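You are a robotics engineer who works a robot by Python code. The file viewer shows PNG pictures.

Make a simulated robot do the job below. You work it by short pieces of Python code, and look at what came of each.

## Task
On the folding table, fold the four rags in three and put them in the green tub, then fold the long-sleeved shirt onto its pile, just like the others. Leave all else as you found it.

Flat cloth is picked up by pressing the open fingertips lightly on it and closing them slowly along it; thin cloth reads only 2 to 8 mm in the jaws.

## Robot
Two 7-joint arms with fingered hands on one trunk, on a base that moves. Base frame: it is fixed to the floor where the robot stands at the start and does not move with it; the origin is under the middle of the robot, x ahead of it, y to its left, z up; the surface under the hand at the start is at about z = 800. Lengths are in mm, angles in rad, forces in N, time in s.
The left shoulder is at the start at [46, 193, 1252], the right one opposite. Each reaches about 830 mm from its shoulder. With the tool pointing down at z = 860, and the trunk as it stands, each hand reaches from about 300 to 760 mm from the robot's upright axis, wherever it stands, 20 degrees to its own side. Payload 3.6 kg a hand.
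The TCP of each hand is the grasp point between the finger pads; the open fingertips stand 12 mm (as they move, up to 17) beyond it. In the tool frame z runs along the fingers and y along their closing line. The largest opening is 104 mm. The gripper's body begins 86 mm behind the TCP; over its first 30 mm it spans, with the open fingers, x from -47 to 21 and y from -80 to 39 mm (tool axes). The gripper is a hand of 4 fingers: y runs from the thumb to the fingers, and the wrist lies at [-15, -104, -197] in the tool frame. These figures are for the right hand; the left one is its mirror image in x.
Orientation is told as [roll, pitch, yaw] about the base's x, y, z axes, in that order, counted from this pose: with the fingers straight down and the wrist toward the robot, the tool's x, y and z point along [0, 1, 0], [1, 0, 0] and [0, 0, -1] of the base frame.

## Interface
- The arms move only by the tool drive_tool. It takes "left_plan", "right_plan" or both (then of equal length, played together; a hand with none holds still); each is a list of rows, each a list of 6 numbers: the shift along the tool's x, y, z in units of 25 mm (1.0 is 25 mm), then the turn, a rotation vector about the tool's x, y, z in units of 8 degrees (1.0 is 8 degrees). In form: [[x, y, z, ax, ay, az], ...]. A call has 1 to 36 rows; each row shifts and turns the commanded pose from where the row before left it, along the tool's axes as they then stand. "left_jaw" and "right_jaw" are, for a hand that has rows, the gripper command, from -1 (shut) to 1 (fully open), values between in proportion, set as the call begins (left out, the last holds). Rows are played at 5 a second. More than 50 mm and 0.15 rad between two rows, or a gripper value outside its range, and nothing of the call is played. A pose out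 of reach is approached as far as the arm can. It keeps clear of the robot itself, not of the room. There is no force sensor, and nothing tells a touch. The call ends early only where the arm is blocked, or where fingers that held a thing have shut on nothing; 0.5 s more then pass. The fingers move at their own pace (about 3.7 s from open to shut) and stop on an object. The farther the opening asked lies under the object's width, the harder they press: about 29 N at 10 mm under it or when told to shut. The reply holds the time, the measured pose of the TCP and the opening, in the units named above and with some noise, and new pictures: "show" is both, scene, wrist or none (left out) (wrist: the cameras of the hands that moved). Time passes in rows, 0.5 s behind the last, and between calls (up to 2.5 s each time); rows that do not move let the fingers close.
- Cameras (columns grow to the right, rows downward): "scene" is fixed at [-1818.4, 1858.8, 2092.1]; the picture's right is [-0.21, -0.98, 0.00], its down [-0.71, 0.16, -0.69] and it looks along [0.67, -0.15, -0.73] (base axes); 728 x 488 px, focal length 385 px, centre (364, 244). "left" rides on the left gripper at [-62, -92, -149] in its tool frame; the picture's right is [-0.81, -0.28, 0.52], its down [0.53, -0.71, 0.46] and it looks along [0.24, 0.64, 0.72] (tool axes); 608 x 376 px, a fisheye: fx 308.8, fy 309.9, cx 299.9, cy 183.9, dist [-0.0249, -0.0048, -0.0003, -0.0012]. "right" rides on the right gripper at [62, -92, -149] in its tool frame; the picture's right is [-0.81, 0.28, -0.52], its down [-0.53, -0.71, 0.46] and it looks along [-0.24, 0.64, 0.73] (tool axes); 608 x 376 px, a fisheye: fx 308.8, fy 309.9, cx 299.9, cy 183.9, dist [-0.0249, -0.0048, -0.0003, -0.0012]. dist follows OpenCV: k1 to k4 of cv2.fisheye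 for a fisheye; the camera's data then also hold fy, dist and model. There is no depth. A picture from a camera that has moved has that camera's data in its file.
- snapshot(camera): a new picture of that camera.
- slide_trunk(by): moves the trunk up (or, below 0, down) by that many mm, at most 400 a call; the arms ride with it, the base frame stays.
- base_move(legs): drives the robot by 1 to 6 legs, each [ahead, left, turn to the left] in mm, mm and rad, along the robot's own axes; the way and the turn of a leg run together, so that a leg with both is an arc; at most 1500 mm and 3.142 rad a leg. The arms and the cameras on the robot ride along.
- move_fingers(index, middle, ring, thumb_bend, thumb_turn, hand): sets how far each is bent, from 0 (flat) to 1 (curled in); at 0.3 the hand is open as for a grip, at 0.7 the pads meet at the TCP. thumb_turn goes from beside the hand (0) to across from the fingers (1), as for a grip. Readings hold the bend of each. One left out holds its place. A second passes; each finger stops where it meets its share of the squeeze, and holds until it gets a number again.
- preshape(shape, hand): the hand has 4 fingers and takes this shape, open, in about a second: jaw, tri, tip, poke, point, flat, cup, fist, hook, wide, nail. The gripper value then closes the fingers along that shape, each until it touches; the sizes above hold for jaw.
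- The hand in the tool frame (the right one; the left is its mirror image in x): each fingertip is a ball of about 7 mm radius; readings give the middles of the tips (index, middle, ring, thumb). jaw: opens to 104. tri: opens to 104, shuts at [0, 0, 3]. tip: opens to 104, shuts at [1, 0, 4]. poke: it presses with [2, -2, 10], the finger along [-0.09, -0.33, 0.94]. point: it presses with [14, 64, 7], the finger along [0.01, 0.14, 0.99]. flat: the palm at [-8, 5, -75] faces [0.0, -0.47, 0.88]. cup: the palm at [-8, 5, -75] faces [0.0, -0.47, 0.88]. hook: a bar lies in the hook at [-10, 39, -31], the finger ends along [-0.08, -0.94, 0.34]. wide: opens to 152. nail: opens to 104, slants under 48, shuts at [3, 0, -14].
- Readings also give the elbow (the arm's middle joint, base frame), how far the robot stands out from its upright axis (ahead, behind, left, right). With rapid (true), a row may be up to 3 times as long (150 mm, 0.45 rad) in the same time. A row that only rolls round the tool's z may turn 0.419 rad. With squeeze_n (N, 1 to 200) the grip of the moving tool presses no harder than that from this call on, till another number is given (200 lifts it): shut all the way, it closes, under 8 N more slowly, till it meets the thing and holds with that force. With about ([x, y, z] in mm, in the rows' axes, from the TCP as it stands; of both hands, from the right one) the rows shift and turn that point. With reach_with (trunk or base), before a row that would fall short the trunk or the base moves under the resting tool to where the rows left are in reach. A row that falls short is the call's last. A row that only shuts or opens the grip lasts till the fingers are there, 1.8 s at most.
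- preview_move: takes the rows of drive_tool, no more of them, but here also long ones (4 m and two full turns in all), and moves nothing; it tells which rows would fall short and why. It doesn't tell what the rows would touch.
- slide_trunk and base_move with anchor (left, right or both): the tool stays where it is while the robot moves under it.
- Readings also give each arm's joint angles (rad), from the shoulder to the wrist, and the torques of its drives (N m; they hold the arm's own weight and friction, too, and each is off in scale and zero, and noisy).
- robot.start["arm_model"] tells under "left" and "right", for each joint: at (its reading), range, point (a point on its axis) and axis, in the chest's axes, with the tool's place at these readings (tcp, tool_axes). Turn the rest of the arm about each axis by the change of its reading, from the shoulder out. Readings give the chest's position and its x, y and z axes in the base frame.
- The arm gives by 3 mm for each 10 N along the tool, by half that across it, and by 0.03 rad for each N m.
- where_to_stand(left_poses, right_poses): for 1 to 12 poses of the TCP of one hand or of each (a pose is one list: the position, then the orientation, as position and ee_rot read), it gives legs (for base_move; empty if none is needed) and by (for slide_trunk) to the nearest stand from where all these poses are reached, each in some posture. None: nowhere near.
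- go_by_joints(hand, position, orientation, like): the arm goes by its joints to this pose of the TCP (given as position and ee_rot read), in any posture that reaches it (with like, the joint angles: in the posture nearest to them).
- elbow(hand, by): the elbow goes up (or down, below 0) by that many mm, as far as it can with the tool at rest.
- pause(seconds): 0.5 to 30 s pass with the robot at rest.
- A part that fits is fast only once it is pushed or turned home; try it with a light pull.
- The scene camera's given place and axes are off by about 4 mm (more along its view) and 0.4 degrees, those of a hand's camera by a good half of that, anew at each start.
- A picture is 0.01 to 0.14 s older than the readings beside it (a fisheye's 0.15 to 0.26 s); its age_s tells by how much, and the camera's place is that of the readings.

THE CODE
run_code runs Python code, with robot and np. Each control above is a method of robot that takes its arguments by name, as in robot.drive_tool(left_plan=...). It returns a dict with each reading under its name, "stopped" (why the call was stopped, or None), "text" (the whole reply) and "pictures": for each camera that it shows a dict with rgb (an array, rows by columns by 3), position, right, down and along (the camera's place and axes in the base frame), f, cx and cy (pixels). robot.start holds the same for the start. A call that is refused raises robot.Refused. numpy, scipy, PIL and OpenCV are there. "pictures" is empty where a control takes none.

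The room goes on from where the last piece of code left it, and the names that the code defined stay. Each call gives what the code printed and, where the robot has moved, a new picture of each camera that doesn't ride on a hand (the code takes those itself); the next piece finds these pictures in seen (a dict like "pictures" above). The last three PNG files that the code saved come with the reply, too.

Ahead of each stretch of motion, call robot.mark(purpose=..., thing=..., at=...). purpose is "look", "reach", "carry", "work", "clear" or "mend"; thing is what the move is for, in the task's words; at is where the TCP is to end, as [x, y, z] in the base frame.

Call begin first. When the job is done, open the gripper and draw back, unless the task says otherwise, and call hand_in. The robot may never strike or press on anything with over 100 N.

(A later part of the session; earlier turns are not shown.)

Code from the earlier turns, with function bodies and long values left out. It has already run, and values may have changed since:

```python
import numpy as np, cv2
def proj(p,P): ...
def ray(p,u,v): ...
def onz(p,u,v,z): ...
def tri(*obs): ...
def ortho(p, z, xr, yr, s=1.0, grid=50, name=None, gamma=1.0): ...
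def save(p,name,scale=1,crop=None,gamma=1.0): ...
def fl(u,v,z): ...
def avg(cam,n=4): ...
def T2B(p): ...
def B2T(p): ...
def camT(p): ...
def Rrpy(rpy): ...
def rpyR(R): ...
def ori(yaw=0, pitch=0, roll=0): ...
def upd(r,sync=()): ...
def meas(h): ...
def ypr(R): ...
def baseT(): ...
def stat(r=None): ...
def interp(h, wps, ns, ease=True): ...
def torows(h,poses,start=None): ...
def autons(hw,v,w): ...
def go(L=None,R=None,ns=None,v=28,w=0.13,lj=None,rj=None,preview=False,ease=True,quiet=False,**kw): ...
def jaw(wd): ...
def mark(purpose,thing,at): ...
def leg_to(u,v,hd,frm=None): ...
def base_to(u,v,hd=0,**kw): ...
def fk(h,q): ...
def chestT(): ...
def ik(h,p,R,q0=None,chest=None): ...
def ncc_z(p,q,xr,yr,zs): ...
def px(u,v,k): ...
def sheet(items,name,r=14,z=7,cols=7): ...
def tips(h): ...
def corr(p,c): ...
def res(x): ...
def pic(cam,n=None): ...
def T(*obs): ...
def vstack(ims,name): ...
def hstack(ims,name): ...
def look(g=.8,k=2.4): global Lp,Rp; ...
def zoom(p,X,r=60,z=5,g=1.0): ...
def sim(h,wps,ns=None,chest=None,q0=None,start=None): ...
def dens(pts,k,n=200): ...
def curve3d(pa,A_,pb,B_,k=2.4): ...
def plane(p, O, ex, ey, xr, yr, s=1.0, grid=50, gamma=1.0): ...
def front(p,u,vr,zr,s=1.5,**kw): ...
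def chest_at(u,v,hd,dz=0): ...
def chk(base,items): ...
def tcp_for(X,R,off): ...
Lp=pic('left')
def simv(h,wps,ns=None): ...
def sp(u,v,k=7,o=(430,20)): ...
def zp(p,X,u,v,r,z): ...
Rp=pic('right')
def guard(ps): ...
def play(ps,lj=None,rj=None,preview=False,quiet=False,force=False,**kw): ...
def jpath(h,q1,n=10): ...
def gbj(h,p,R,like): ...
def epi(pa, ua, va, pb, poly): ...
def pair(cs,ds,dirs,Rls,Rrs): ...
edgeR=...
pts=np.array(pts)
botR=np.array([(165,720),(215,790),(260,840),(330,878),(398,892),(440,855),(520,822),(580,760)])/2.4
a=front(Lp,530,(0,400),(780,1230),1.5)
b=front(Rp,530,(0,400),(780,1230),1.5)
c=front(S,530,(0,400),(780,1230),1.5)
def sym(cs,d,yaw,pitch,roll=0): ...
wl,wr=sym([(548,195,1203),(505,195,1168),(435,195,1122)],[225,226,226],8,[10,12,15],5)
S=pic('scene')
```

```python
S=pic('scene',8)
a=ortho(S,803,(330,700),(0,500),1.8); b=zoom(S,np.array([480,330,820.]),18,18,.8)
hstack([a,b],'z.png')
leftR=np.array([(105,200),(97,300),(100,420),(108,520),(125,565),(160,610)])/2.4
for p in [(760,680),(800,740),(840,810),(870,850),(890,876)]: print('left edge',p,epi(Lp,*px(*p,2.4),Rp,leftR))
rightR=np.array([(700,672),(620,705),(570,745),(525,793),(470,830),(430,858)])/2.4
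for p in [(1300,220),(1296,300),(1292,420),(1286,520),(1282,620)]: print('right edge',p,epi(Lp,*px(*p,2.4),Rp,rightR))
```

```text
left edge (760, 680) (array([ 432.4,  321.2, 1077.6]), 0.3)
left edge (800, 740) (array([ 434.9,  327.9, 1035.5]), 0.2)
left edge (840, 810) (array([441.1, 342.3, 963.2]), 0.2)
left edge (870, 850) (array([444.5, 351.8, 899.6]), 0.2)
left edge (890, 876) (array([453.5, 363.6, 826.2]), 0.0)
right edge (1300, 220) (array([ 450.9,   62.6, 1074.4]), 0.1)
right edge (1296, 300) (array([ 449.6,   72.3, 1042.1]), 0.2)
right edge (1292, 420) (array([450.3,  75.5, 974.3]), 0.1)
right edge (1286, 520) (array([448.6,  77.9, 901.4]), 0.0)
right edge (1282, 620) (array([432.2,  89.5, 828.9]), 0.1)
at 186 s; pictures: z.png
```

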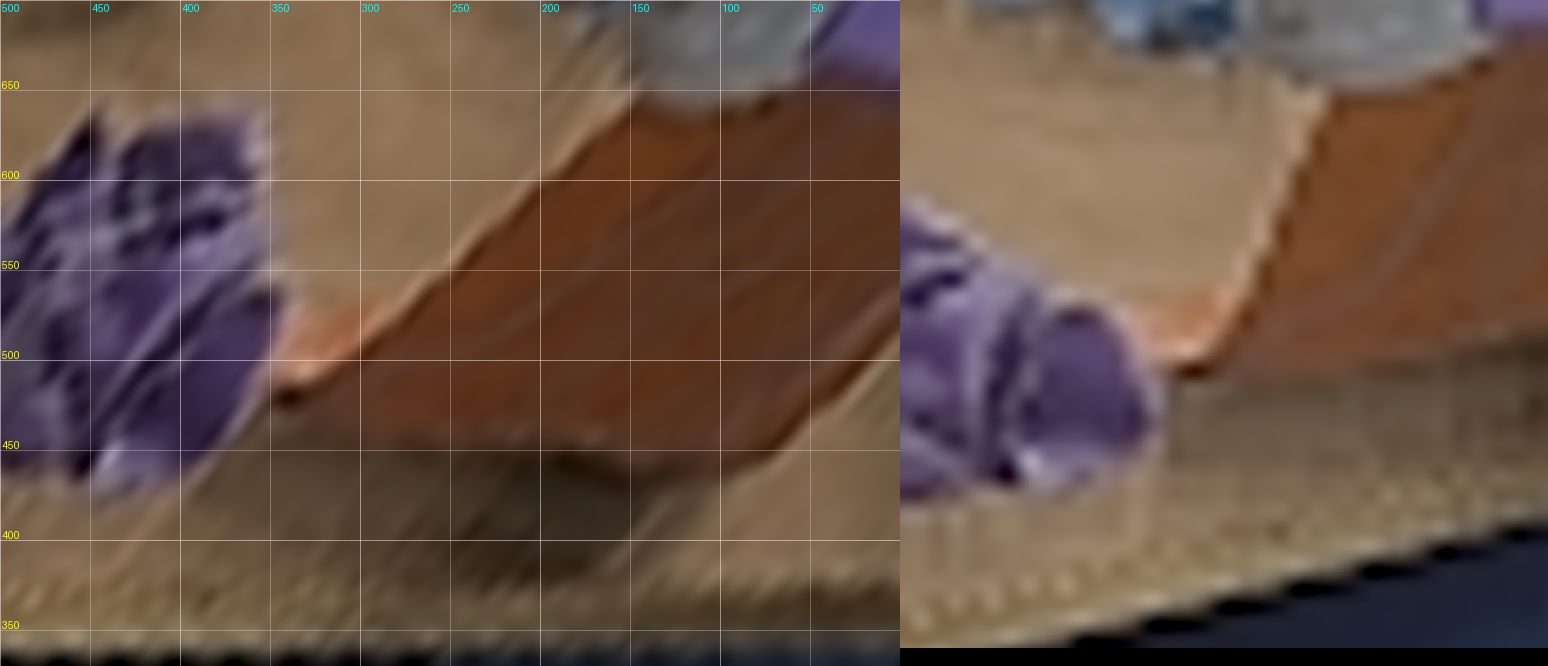

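```python
def skew(w,dl,dr):
    wl,wr=w
    f=lambda x,n: np.array(x,float) if np.ndim(x)==2 else np.tile(np.array(x,float),(n,1))
    dl,dr=f(dl,len(wl)),f(dr,len(wr))
    return [(p+d,R) for (p,R),d in zip(wl,dl)],[(p+d,R) for (p,R),d in zip(wr,dr)]
wl,wr=skew(sym([(392,198,1115),(361,205,1061),(385,207,1035),(428,207,993)],225,8,[15,10,5,0],5),(0,0,0),(0,0,15))
ns=[4,5,3,4]
sim('left',wl,ns); sim('right',wr,ns)
mark('work','orange rag',(428,207,993))
go(L=wl,R=wr,ns=ns)
look(g=.8)
S=pic('scene',6)
hstack([ortho(Lp,810,(300,600),(0,400),1.5),ortho(Rp,810,(300,600),(0,400),1.5),zoom(S,np.array([420,250,850.]),28,10)],'z.png')
```

```text
left maxerr 0.0 q [ 1.32  0.67 -1.04  1.91  0.72 -1.38  0.94] elbow [ 170.  599. 1123.] v range 599.0 629.0 zmin 1123.0 wrist [ 361.  357. 1144.]
right maxerr 0.0 q [ 1.15  0.69 -0.74  1.94  0.73 -1.46  0.73] elbow [ 143. -146. 1096.] v range -183.0 -146.0 zmin 1095.0 wrist [ 361.   57. 1159.]
left [428.4 319.4 991.9] ypr [-8.1 -0.1 -5. ] err [ 0.4 -0.1 -1.1] w 0.0 elbow [ 171.  599. 1124.] q [ 1.33  0.68 -1.05  1.91  0.73 -1.37  0.94]
right [ 427.1   94.1 1008.8] ypr [ 8.  -0.3  5.1] err [-0.9 -0.4  0.8] w 0.0 elbow [ 143. -145. 1094.] q [ 1.14  0.69 -0.73  1.94  0.74 -1.48  0.72]
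t 189.9 base [-9.89740e+01  2.33182e+02 -2.00000e-03] chest [ -73.  231. 1259.]
at 190 s; pictures: scene, l.png, r.png, z.png
```

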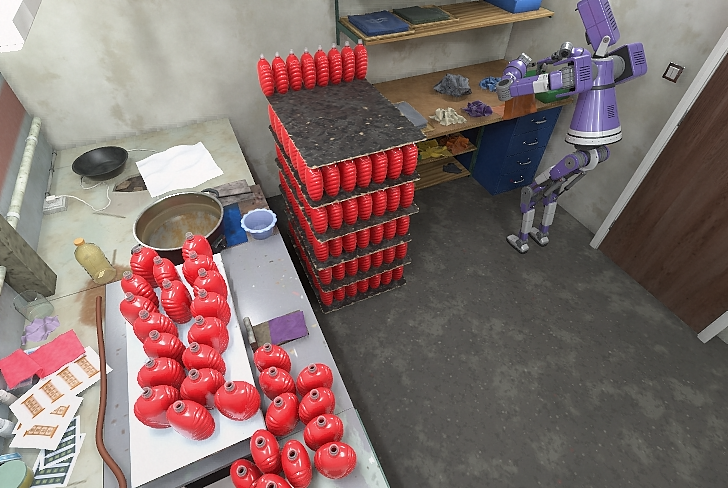

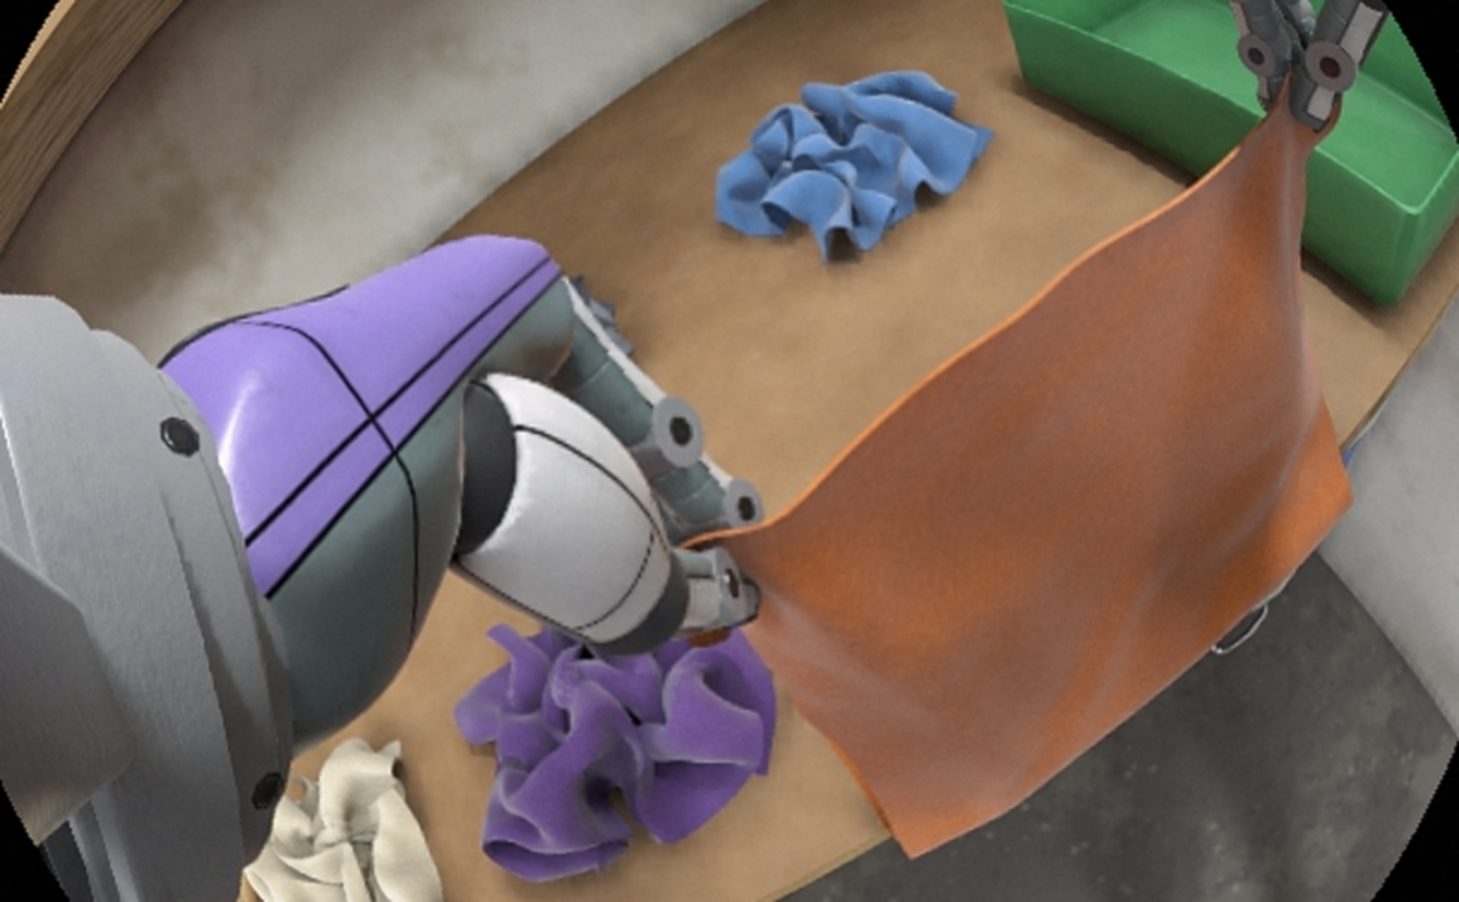

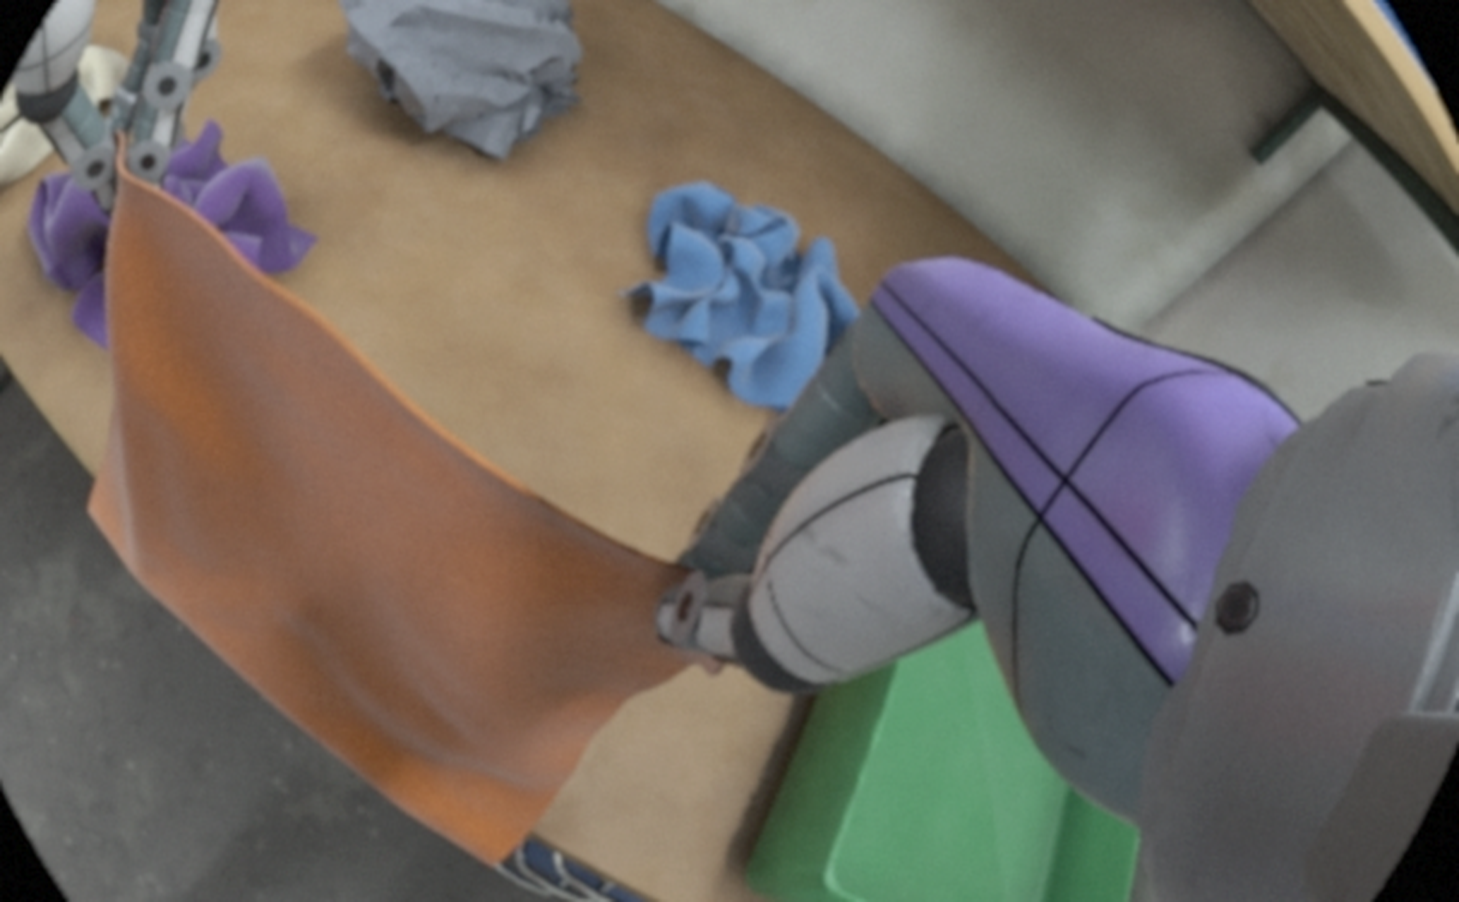

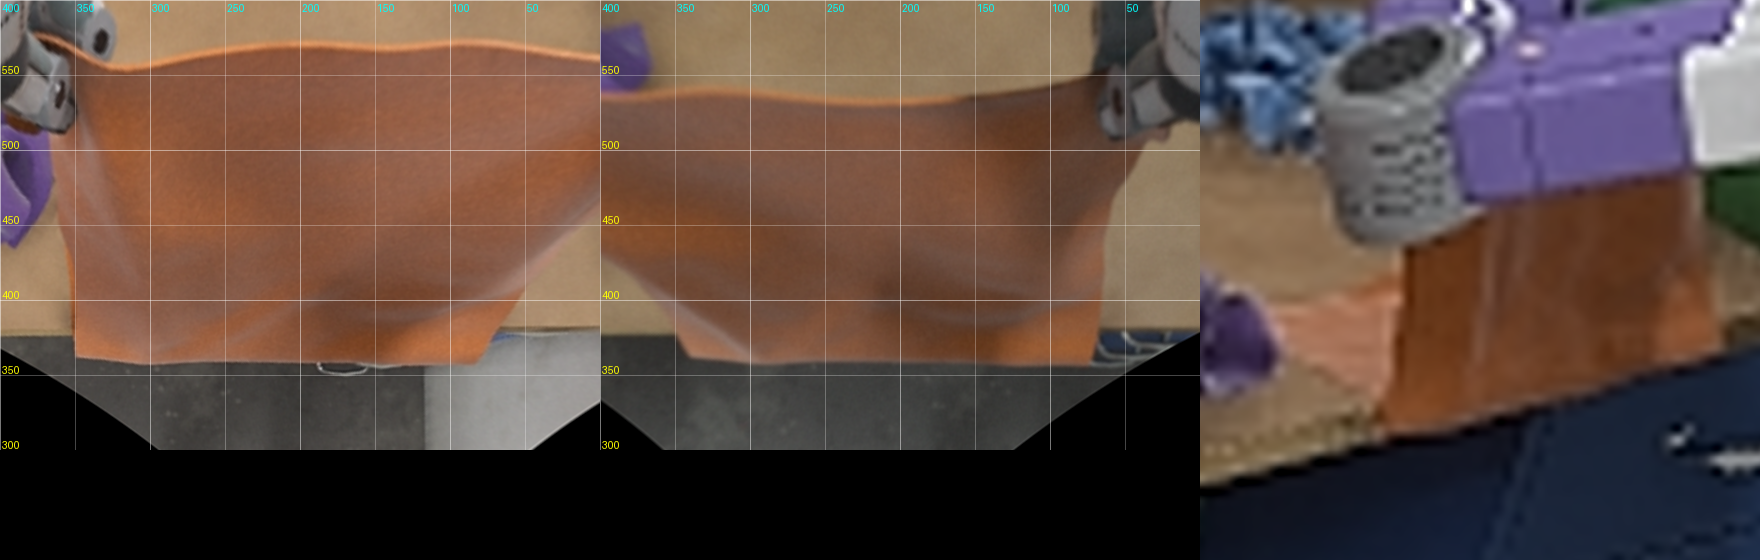

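```python
ortho(S,803,(330,600),(100,450),3).save('z.png')
print(T((Lp,912,858,2.4),(Rp,88,512,2.4)),T((Lp,1352,503,2.4),(Rp,503,866,2.4)))
```

```text
(array([364.2, 353.5, 784.8]), [0.6, 0.6]) (array([360.8,  64.7, 777.9]), [0.7, 0.7])
at 190 s; pictures: z.png
```

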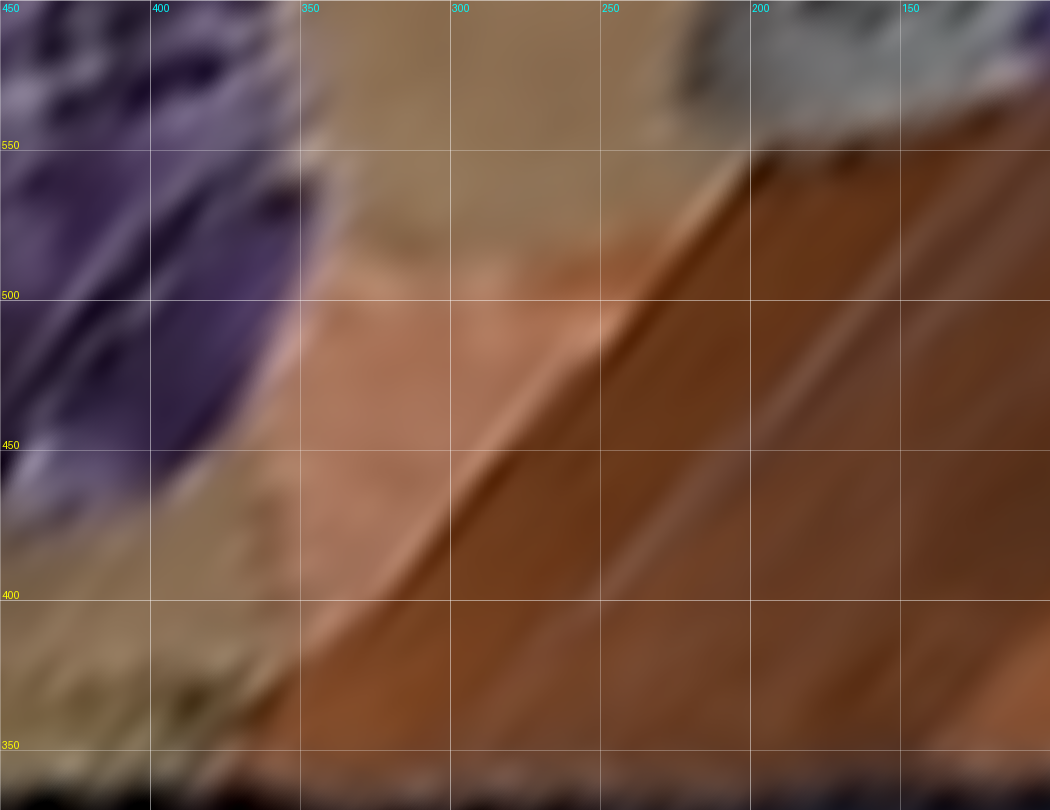

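```python
wl,wr=skew(sym([(382,208,1052),(334,208,1082),(375,208,1056),(432,208,1014),(483,208,978),(503,208,938)],226,8,[8,15,8,0,0,5],5),(0,0,0),(0,0,14))
ns=[4,4,3,4,4,3]
sim('left',wl,ns); sim('right',wr,ns)
go(L=wl,R=wr,ns=ns)
look(g=.8)
S=pic('scene',6)
hstack([ortho(Lp,810,(300,600),(0,400),1.5),ortho(Rp,810,(300,600),(0,400),1.5),ortho(S,805,(300,600),(0,400),1.5)],'z.png')
```

```text
left maxerr 0.0 q [ 1.29  0.57 -1.08  1.58  0.61 -1.09  0.83] elbow [ 179.  570. 1104.] v range 569.0 641.0 zmin 1104.0 wrist [ 424.  361. 1083.]
right maxerr 0.0 q [ 1.13  0.58 -0.78  1.62  0.61 -1.18  0.59] elbow [ 155. -115. 1077.] v range -191.0 -114.0 zmin 1077.0 wrist [ 424.   55. 1097.]
left [502.8 320.8 937.3] ypr [-8.2  5.  -5.1] err [-0.2 -0.2 -0.7] w 0.0 elbow [ 179.  570. 1102.] q [ 1.29  0.57 -1.07  1.58  0.61 -1.09  0.82]
right [502.3  94.4 953. ] ypr [8.  4.9 4.9] err [-0.7 -0.6  1. ] w 0.0 elbow [ 156. -117. 1079.] q [ 1.14  0.59 -0.79  1.62  0.62 -1.18  0.61]
t 195.2 base [-9.89940e+01  2.33084e+02 -2.00000e-03] chest [ -73.  231. 1259.]
at 195 s; pictures: scene, l.png, r.png, z.png
```

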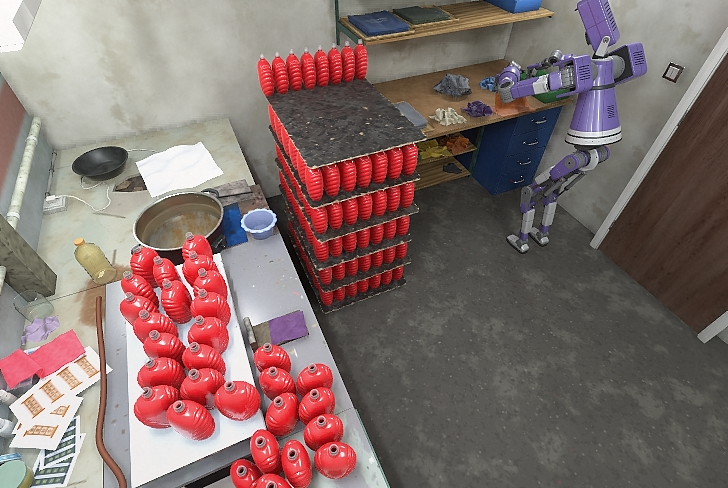

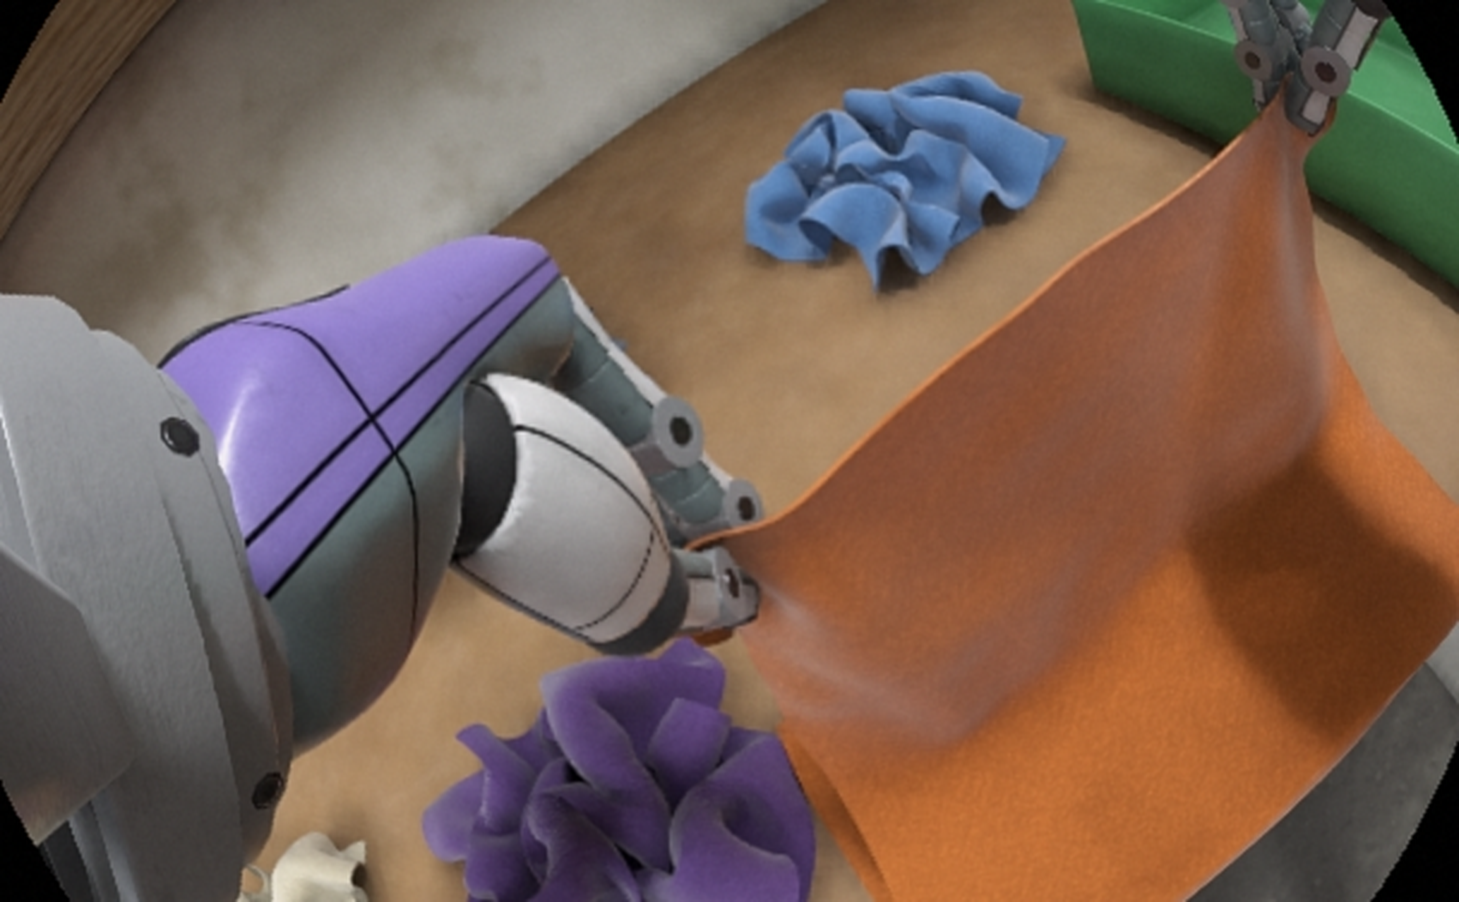

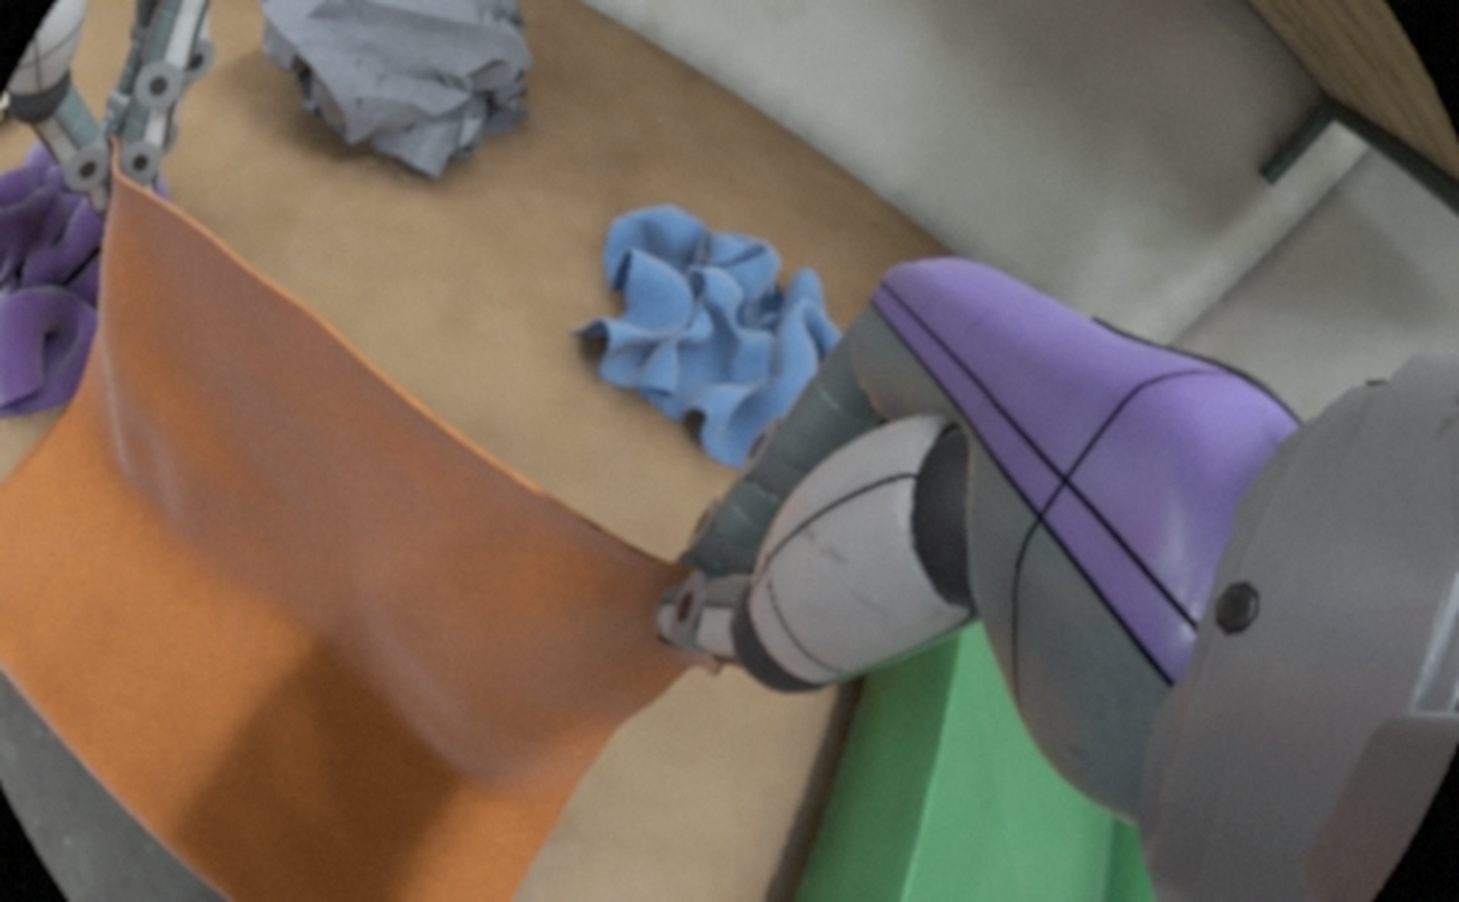

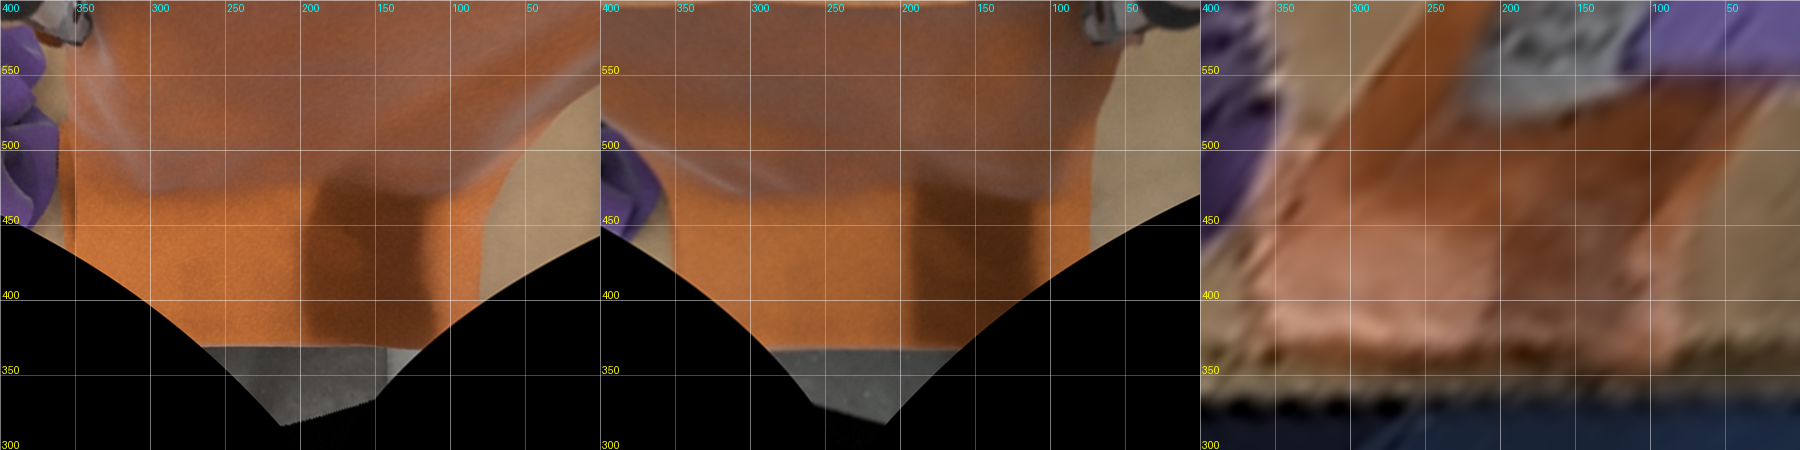

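```python
wl,wr=skew(sym([(440,209,1002),(380,210,1056),(322,210,1086),(362,211,1062),(430,211,1004),(472,211,964),(495,211,930)],226,8,[3,8,15,8,0,0,5],5),(0,0,0),(0,0,14))
ns=[4,3,4,3,4,3,3]
sim('left',wl,ns); sim('right',wr,ns)
mark('mend','orange rag',(495,211,930))
go(L=wl,R=wr,ns=ns)
look(g=.8)
S=pic('scene',6)
hstack([ortho(Lp,808,(300,600),(0,400),1.5),ortho(Rp,808,(300,600),(0,400),1.5),ortho(S,805,(300,600),(0,400),1.5)],'z.png')
```

```text
left maxerr 6.8 q [ 1.18  0.54 -0.94  1.61  0.55 -1.14  0.75] elbow [ 166.  564. 1079.] v range 564.0 640.0 zmin 1079.0 wrist [ 416.  364. 1075.]
right maxerr 11.3 q [ 1.35  0.72 -1.17  1.65  0.71 -1.02  0.84] elbow [ 166. -146. 1128.] v range -224.0 -120.0 zmin 1080.0 wrist [ 416.   58. 1089.]
Traceback (most recent call last):
  File "code103", line 5, in <module>
    go(L=wl,R=wr,ns=ns)
    ~~^^^^^^^^^^^^^^^^^
  File "code70", line 15, in play
    if not preview and not force: guard(ps)
                                  ~~~~~^^^^
  File "code70", line 9, in guard
    if h=='right' and el[1]<-208: raise RuntimeError('right elbow near wall %s at %s'%(el.round(),p.round()))
                                  ^^^^^^^^^^^^^^^^^^^^^^^^^^^^^^^^^^^^^^^^^^^^^^^^^^^^^^^^^^^^^^^^^^^^^^^^^^^
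RuntimeError: right elbow near wall [ 106. -224. 1191.] at [ 322.   97. 1100.]
at 195 s; pictures: none, as the robot has not moved
```

```python
wl,wr=skew(sym([(440,211,1002),(385,212,1058),(350,212,1103),(366,212,1064),(430,212,1004),(472,212,964),(495,212,930)],226,8,[3,4,4,2,0,0,5],5),(0,0,0),(0,0,14))
ns=[4,3,4,3,4,3,3]
sim('left',wl,ns); sim('right',wr,ns)
go(L=wl,R=wr,ns=ns)
look(g=.8)
S=pic('scene',6)
hstack([ortho(Lp,808,(300,600),(0,400),1.5),ortho(Rp,808,(300,600),(0,400),1.5),ortho(S,805,(300,600),(0,400),1.5)],'z.png')
```

```text
left maxerr 0.0 q [ 1.26  0.59 -1.07  1.61  0.59 -1.09  0.84] elbow [ 173.  575. 1099.] v range 573.0 624.0 zmin 1099.0 wrist [ 416.  365. 1075.]
right maxerr 0.0 q [ 1.12  0.59 -0.8   1.65  0.6  -1.17  0.63] elbow [ 151. -118. 1074.] v range -165.0 -118.0 zmin 1074.0 wrist [ 416.   59. 1089.]
left [495.6 325.2 929.6] ypr [-8.2  5.  -4.9] err [ 0.6  0.2 -0.4] w 0.0 elbow [ 173.  576. 1101.] q [ 1.27  0.59 -1.09  1.61  0.6  -1.08  0.84]
right [494.2  98.3 944.7] ypr [8.3 4.7 4.9] err [-0.8 -0.7  0.7] w 0.0 elbow [ 151. -117. 1074.] q [ 1.11  0.59 -0.79  1.64  0.6  -1.18  0.61]
t 200.5 base [-9.89740e+01  2.33182e+02 -2.00000e-03] chest [ -74.  231. 1259.]
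at 201 s; pictures: scene, l.png, r.png, z.png
```

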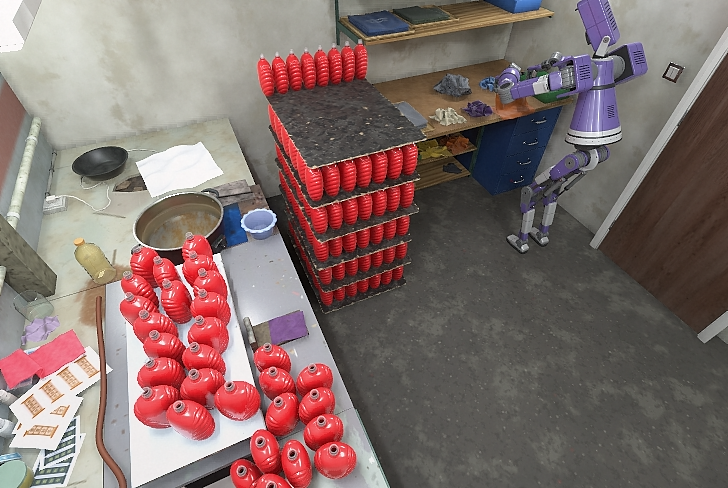

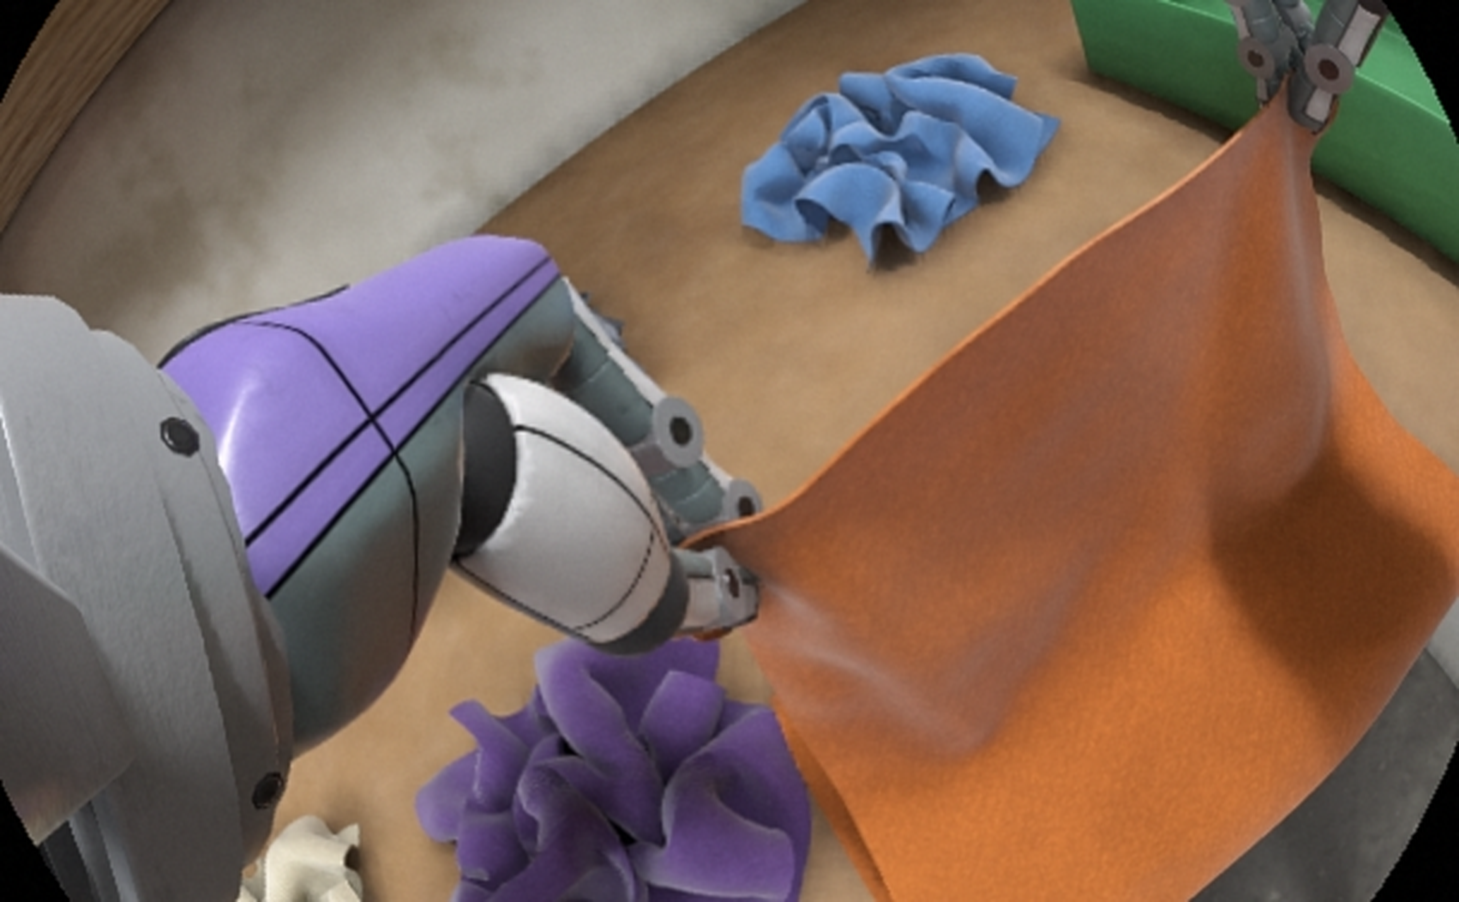

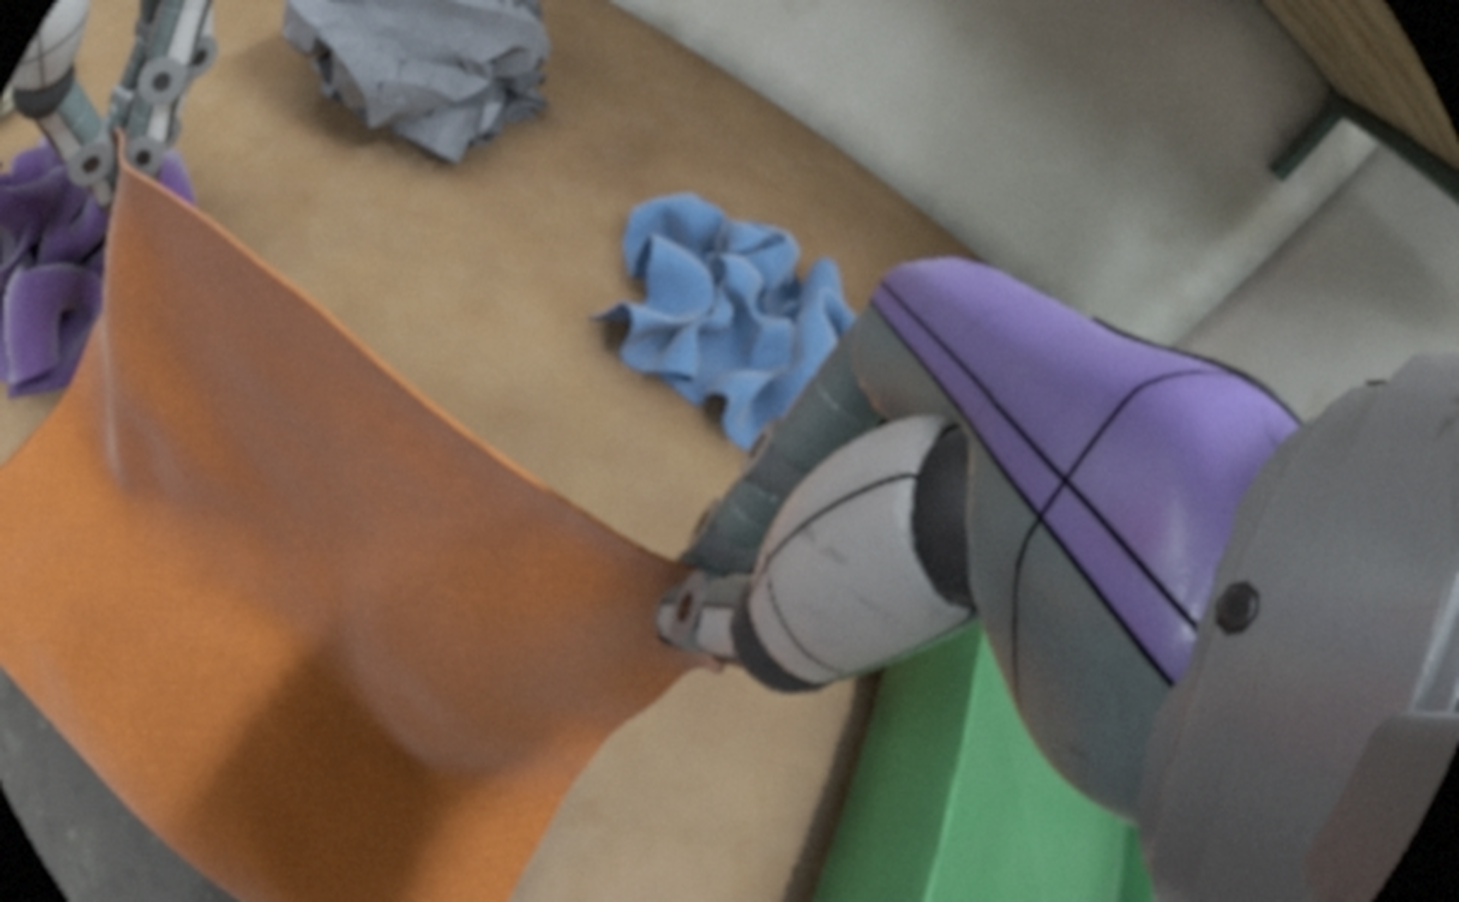

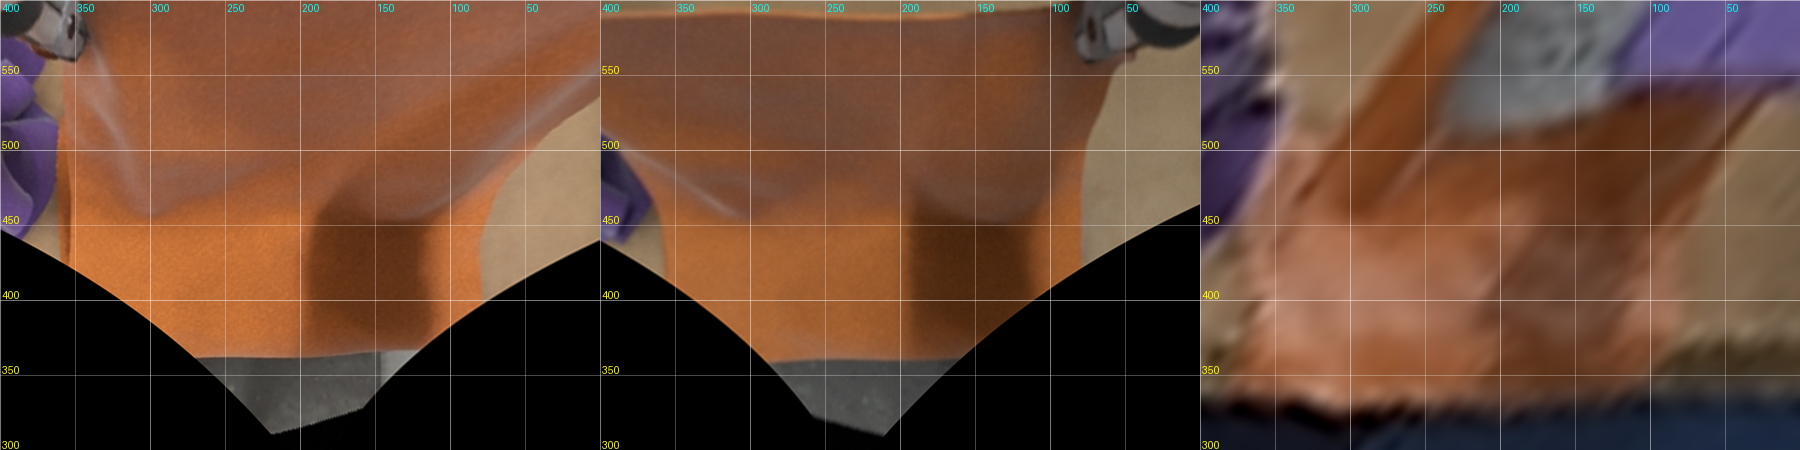

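```python
hstack([zoom(Lp,np.array([500,355,805.]),45,8,.8),ortho(Lp,803,(420,600),(280,420),4),zoom(S,np.array([450,330,805.]),18,18,.9)],'z.png')
fR=np.array([(0,665),(80,760),(160,840),(240,900)])/2.4
for p in [(1200,893),(1280,815),(1350,745),(1420,655)]: print(p,epi(Lp,*px(*p,2.4),Rp,fR))
```

```text
(1200, 893) (array([362.3, 268. , 836.7]), 0.8)
(1280, 815) (array([367.5, 246.5, 883.2]), 1.3)
(1350, 745) (array([369.7, 231.6, 910.1]), 0.7)
(1420, 655) (array([372.1, 215.4, 930. ]), 0.6)
at 201 s; pictures: z.png
```

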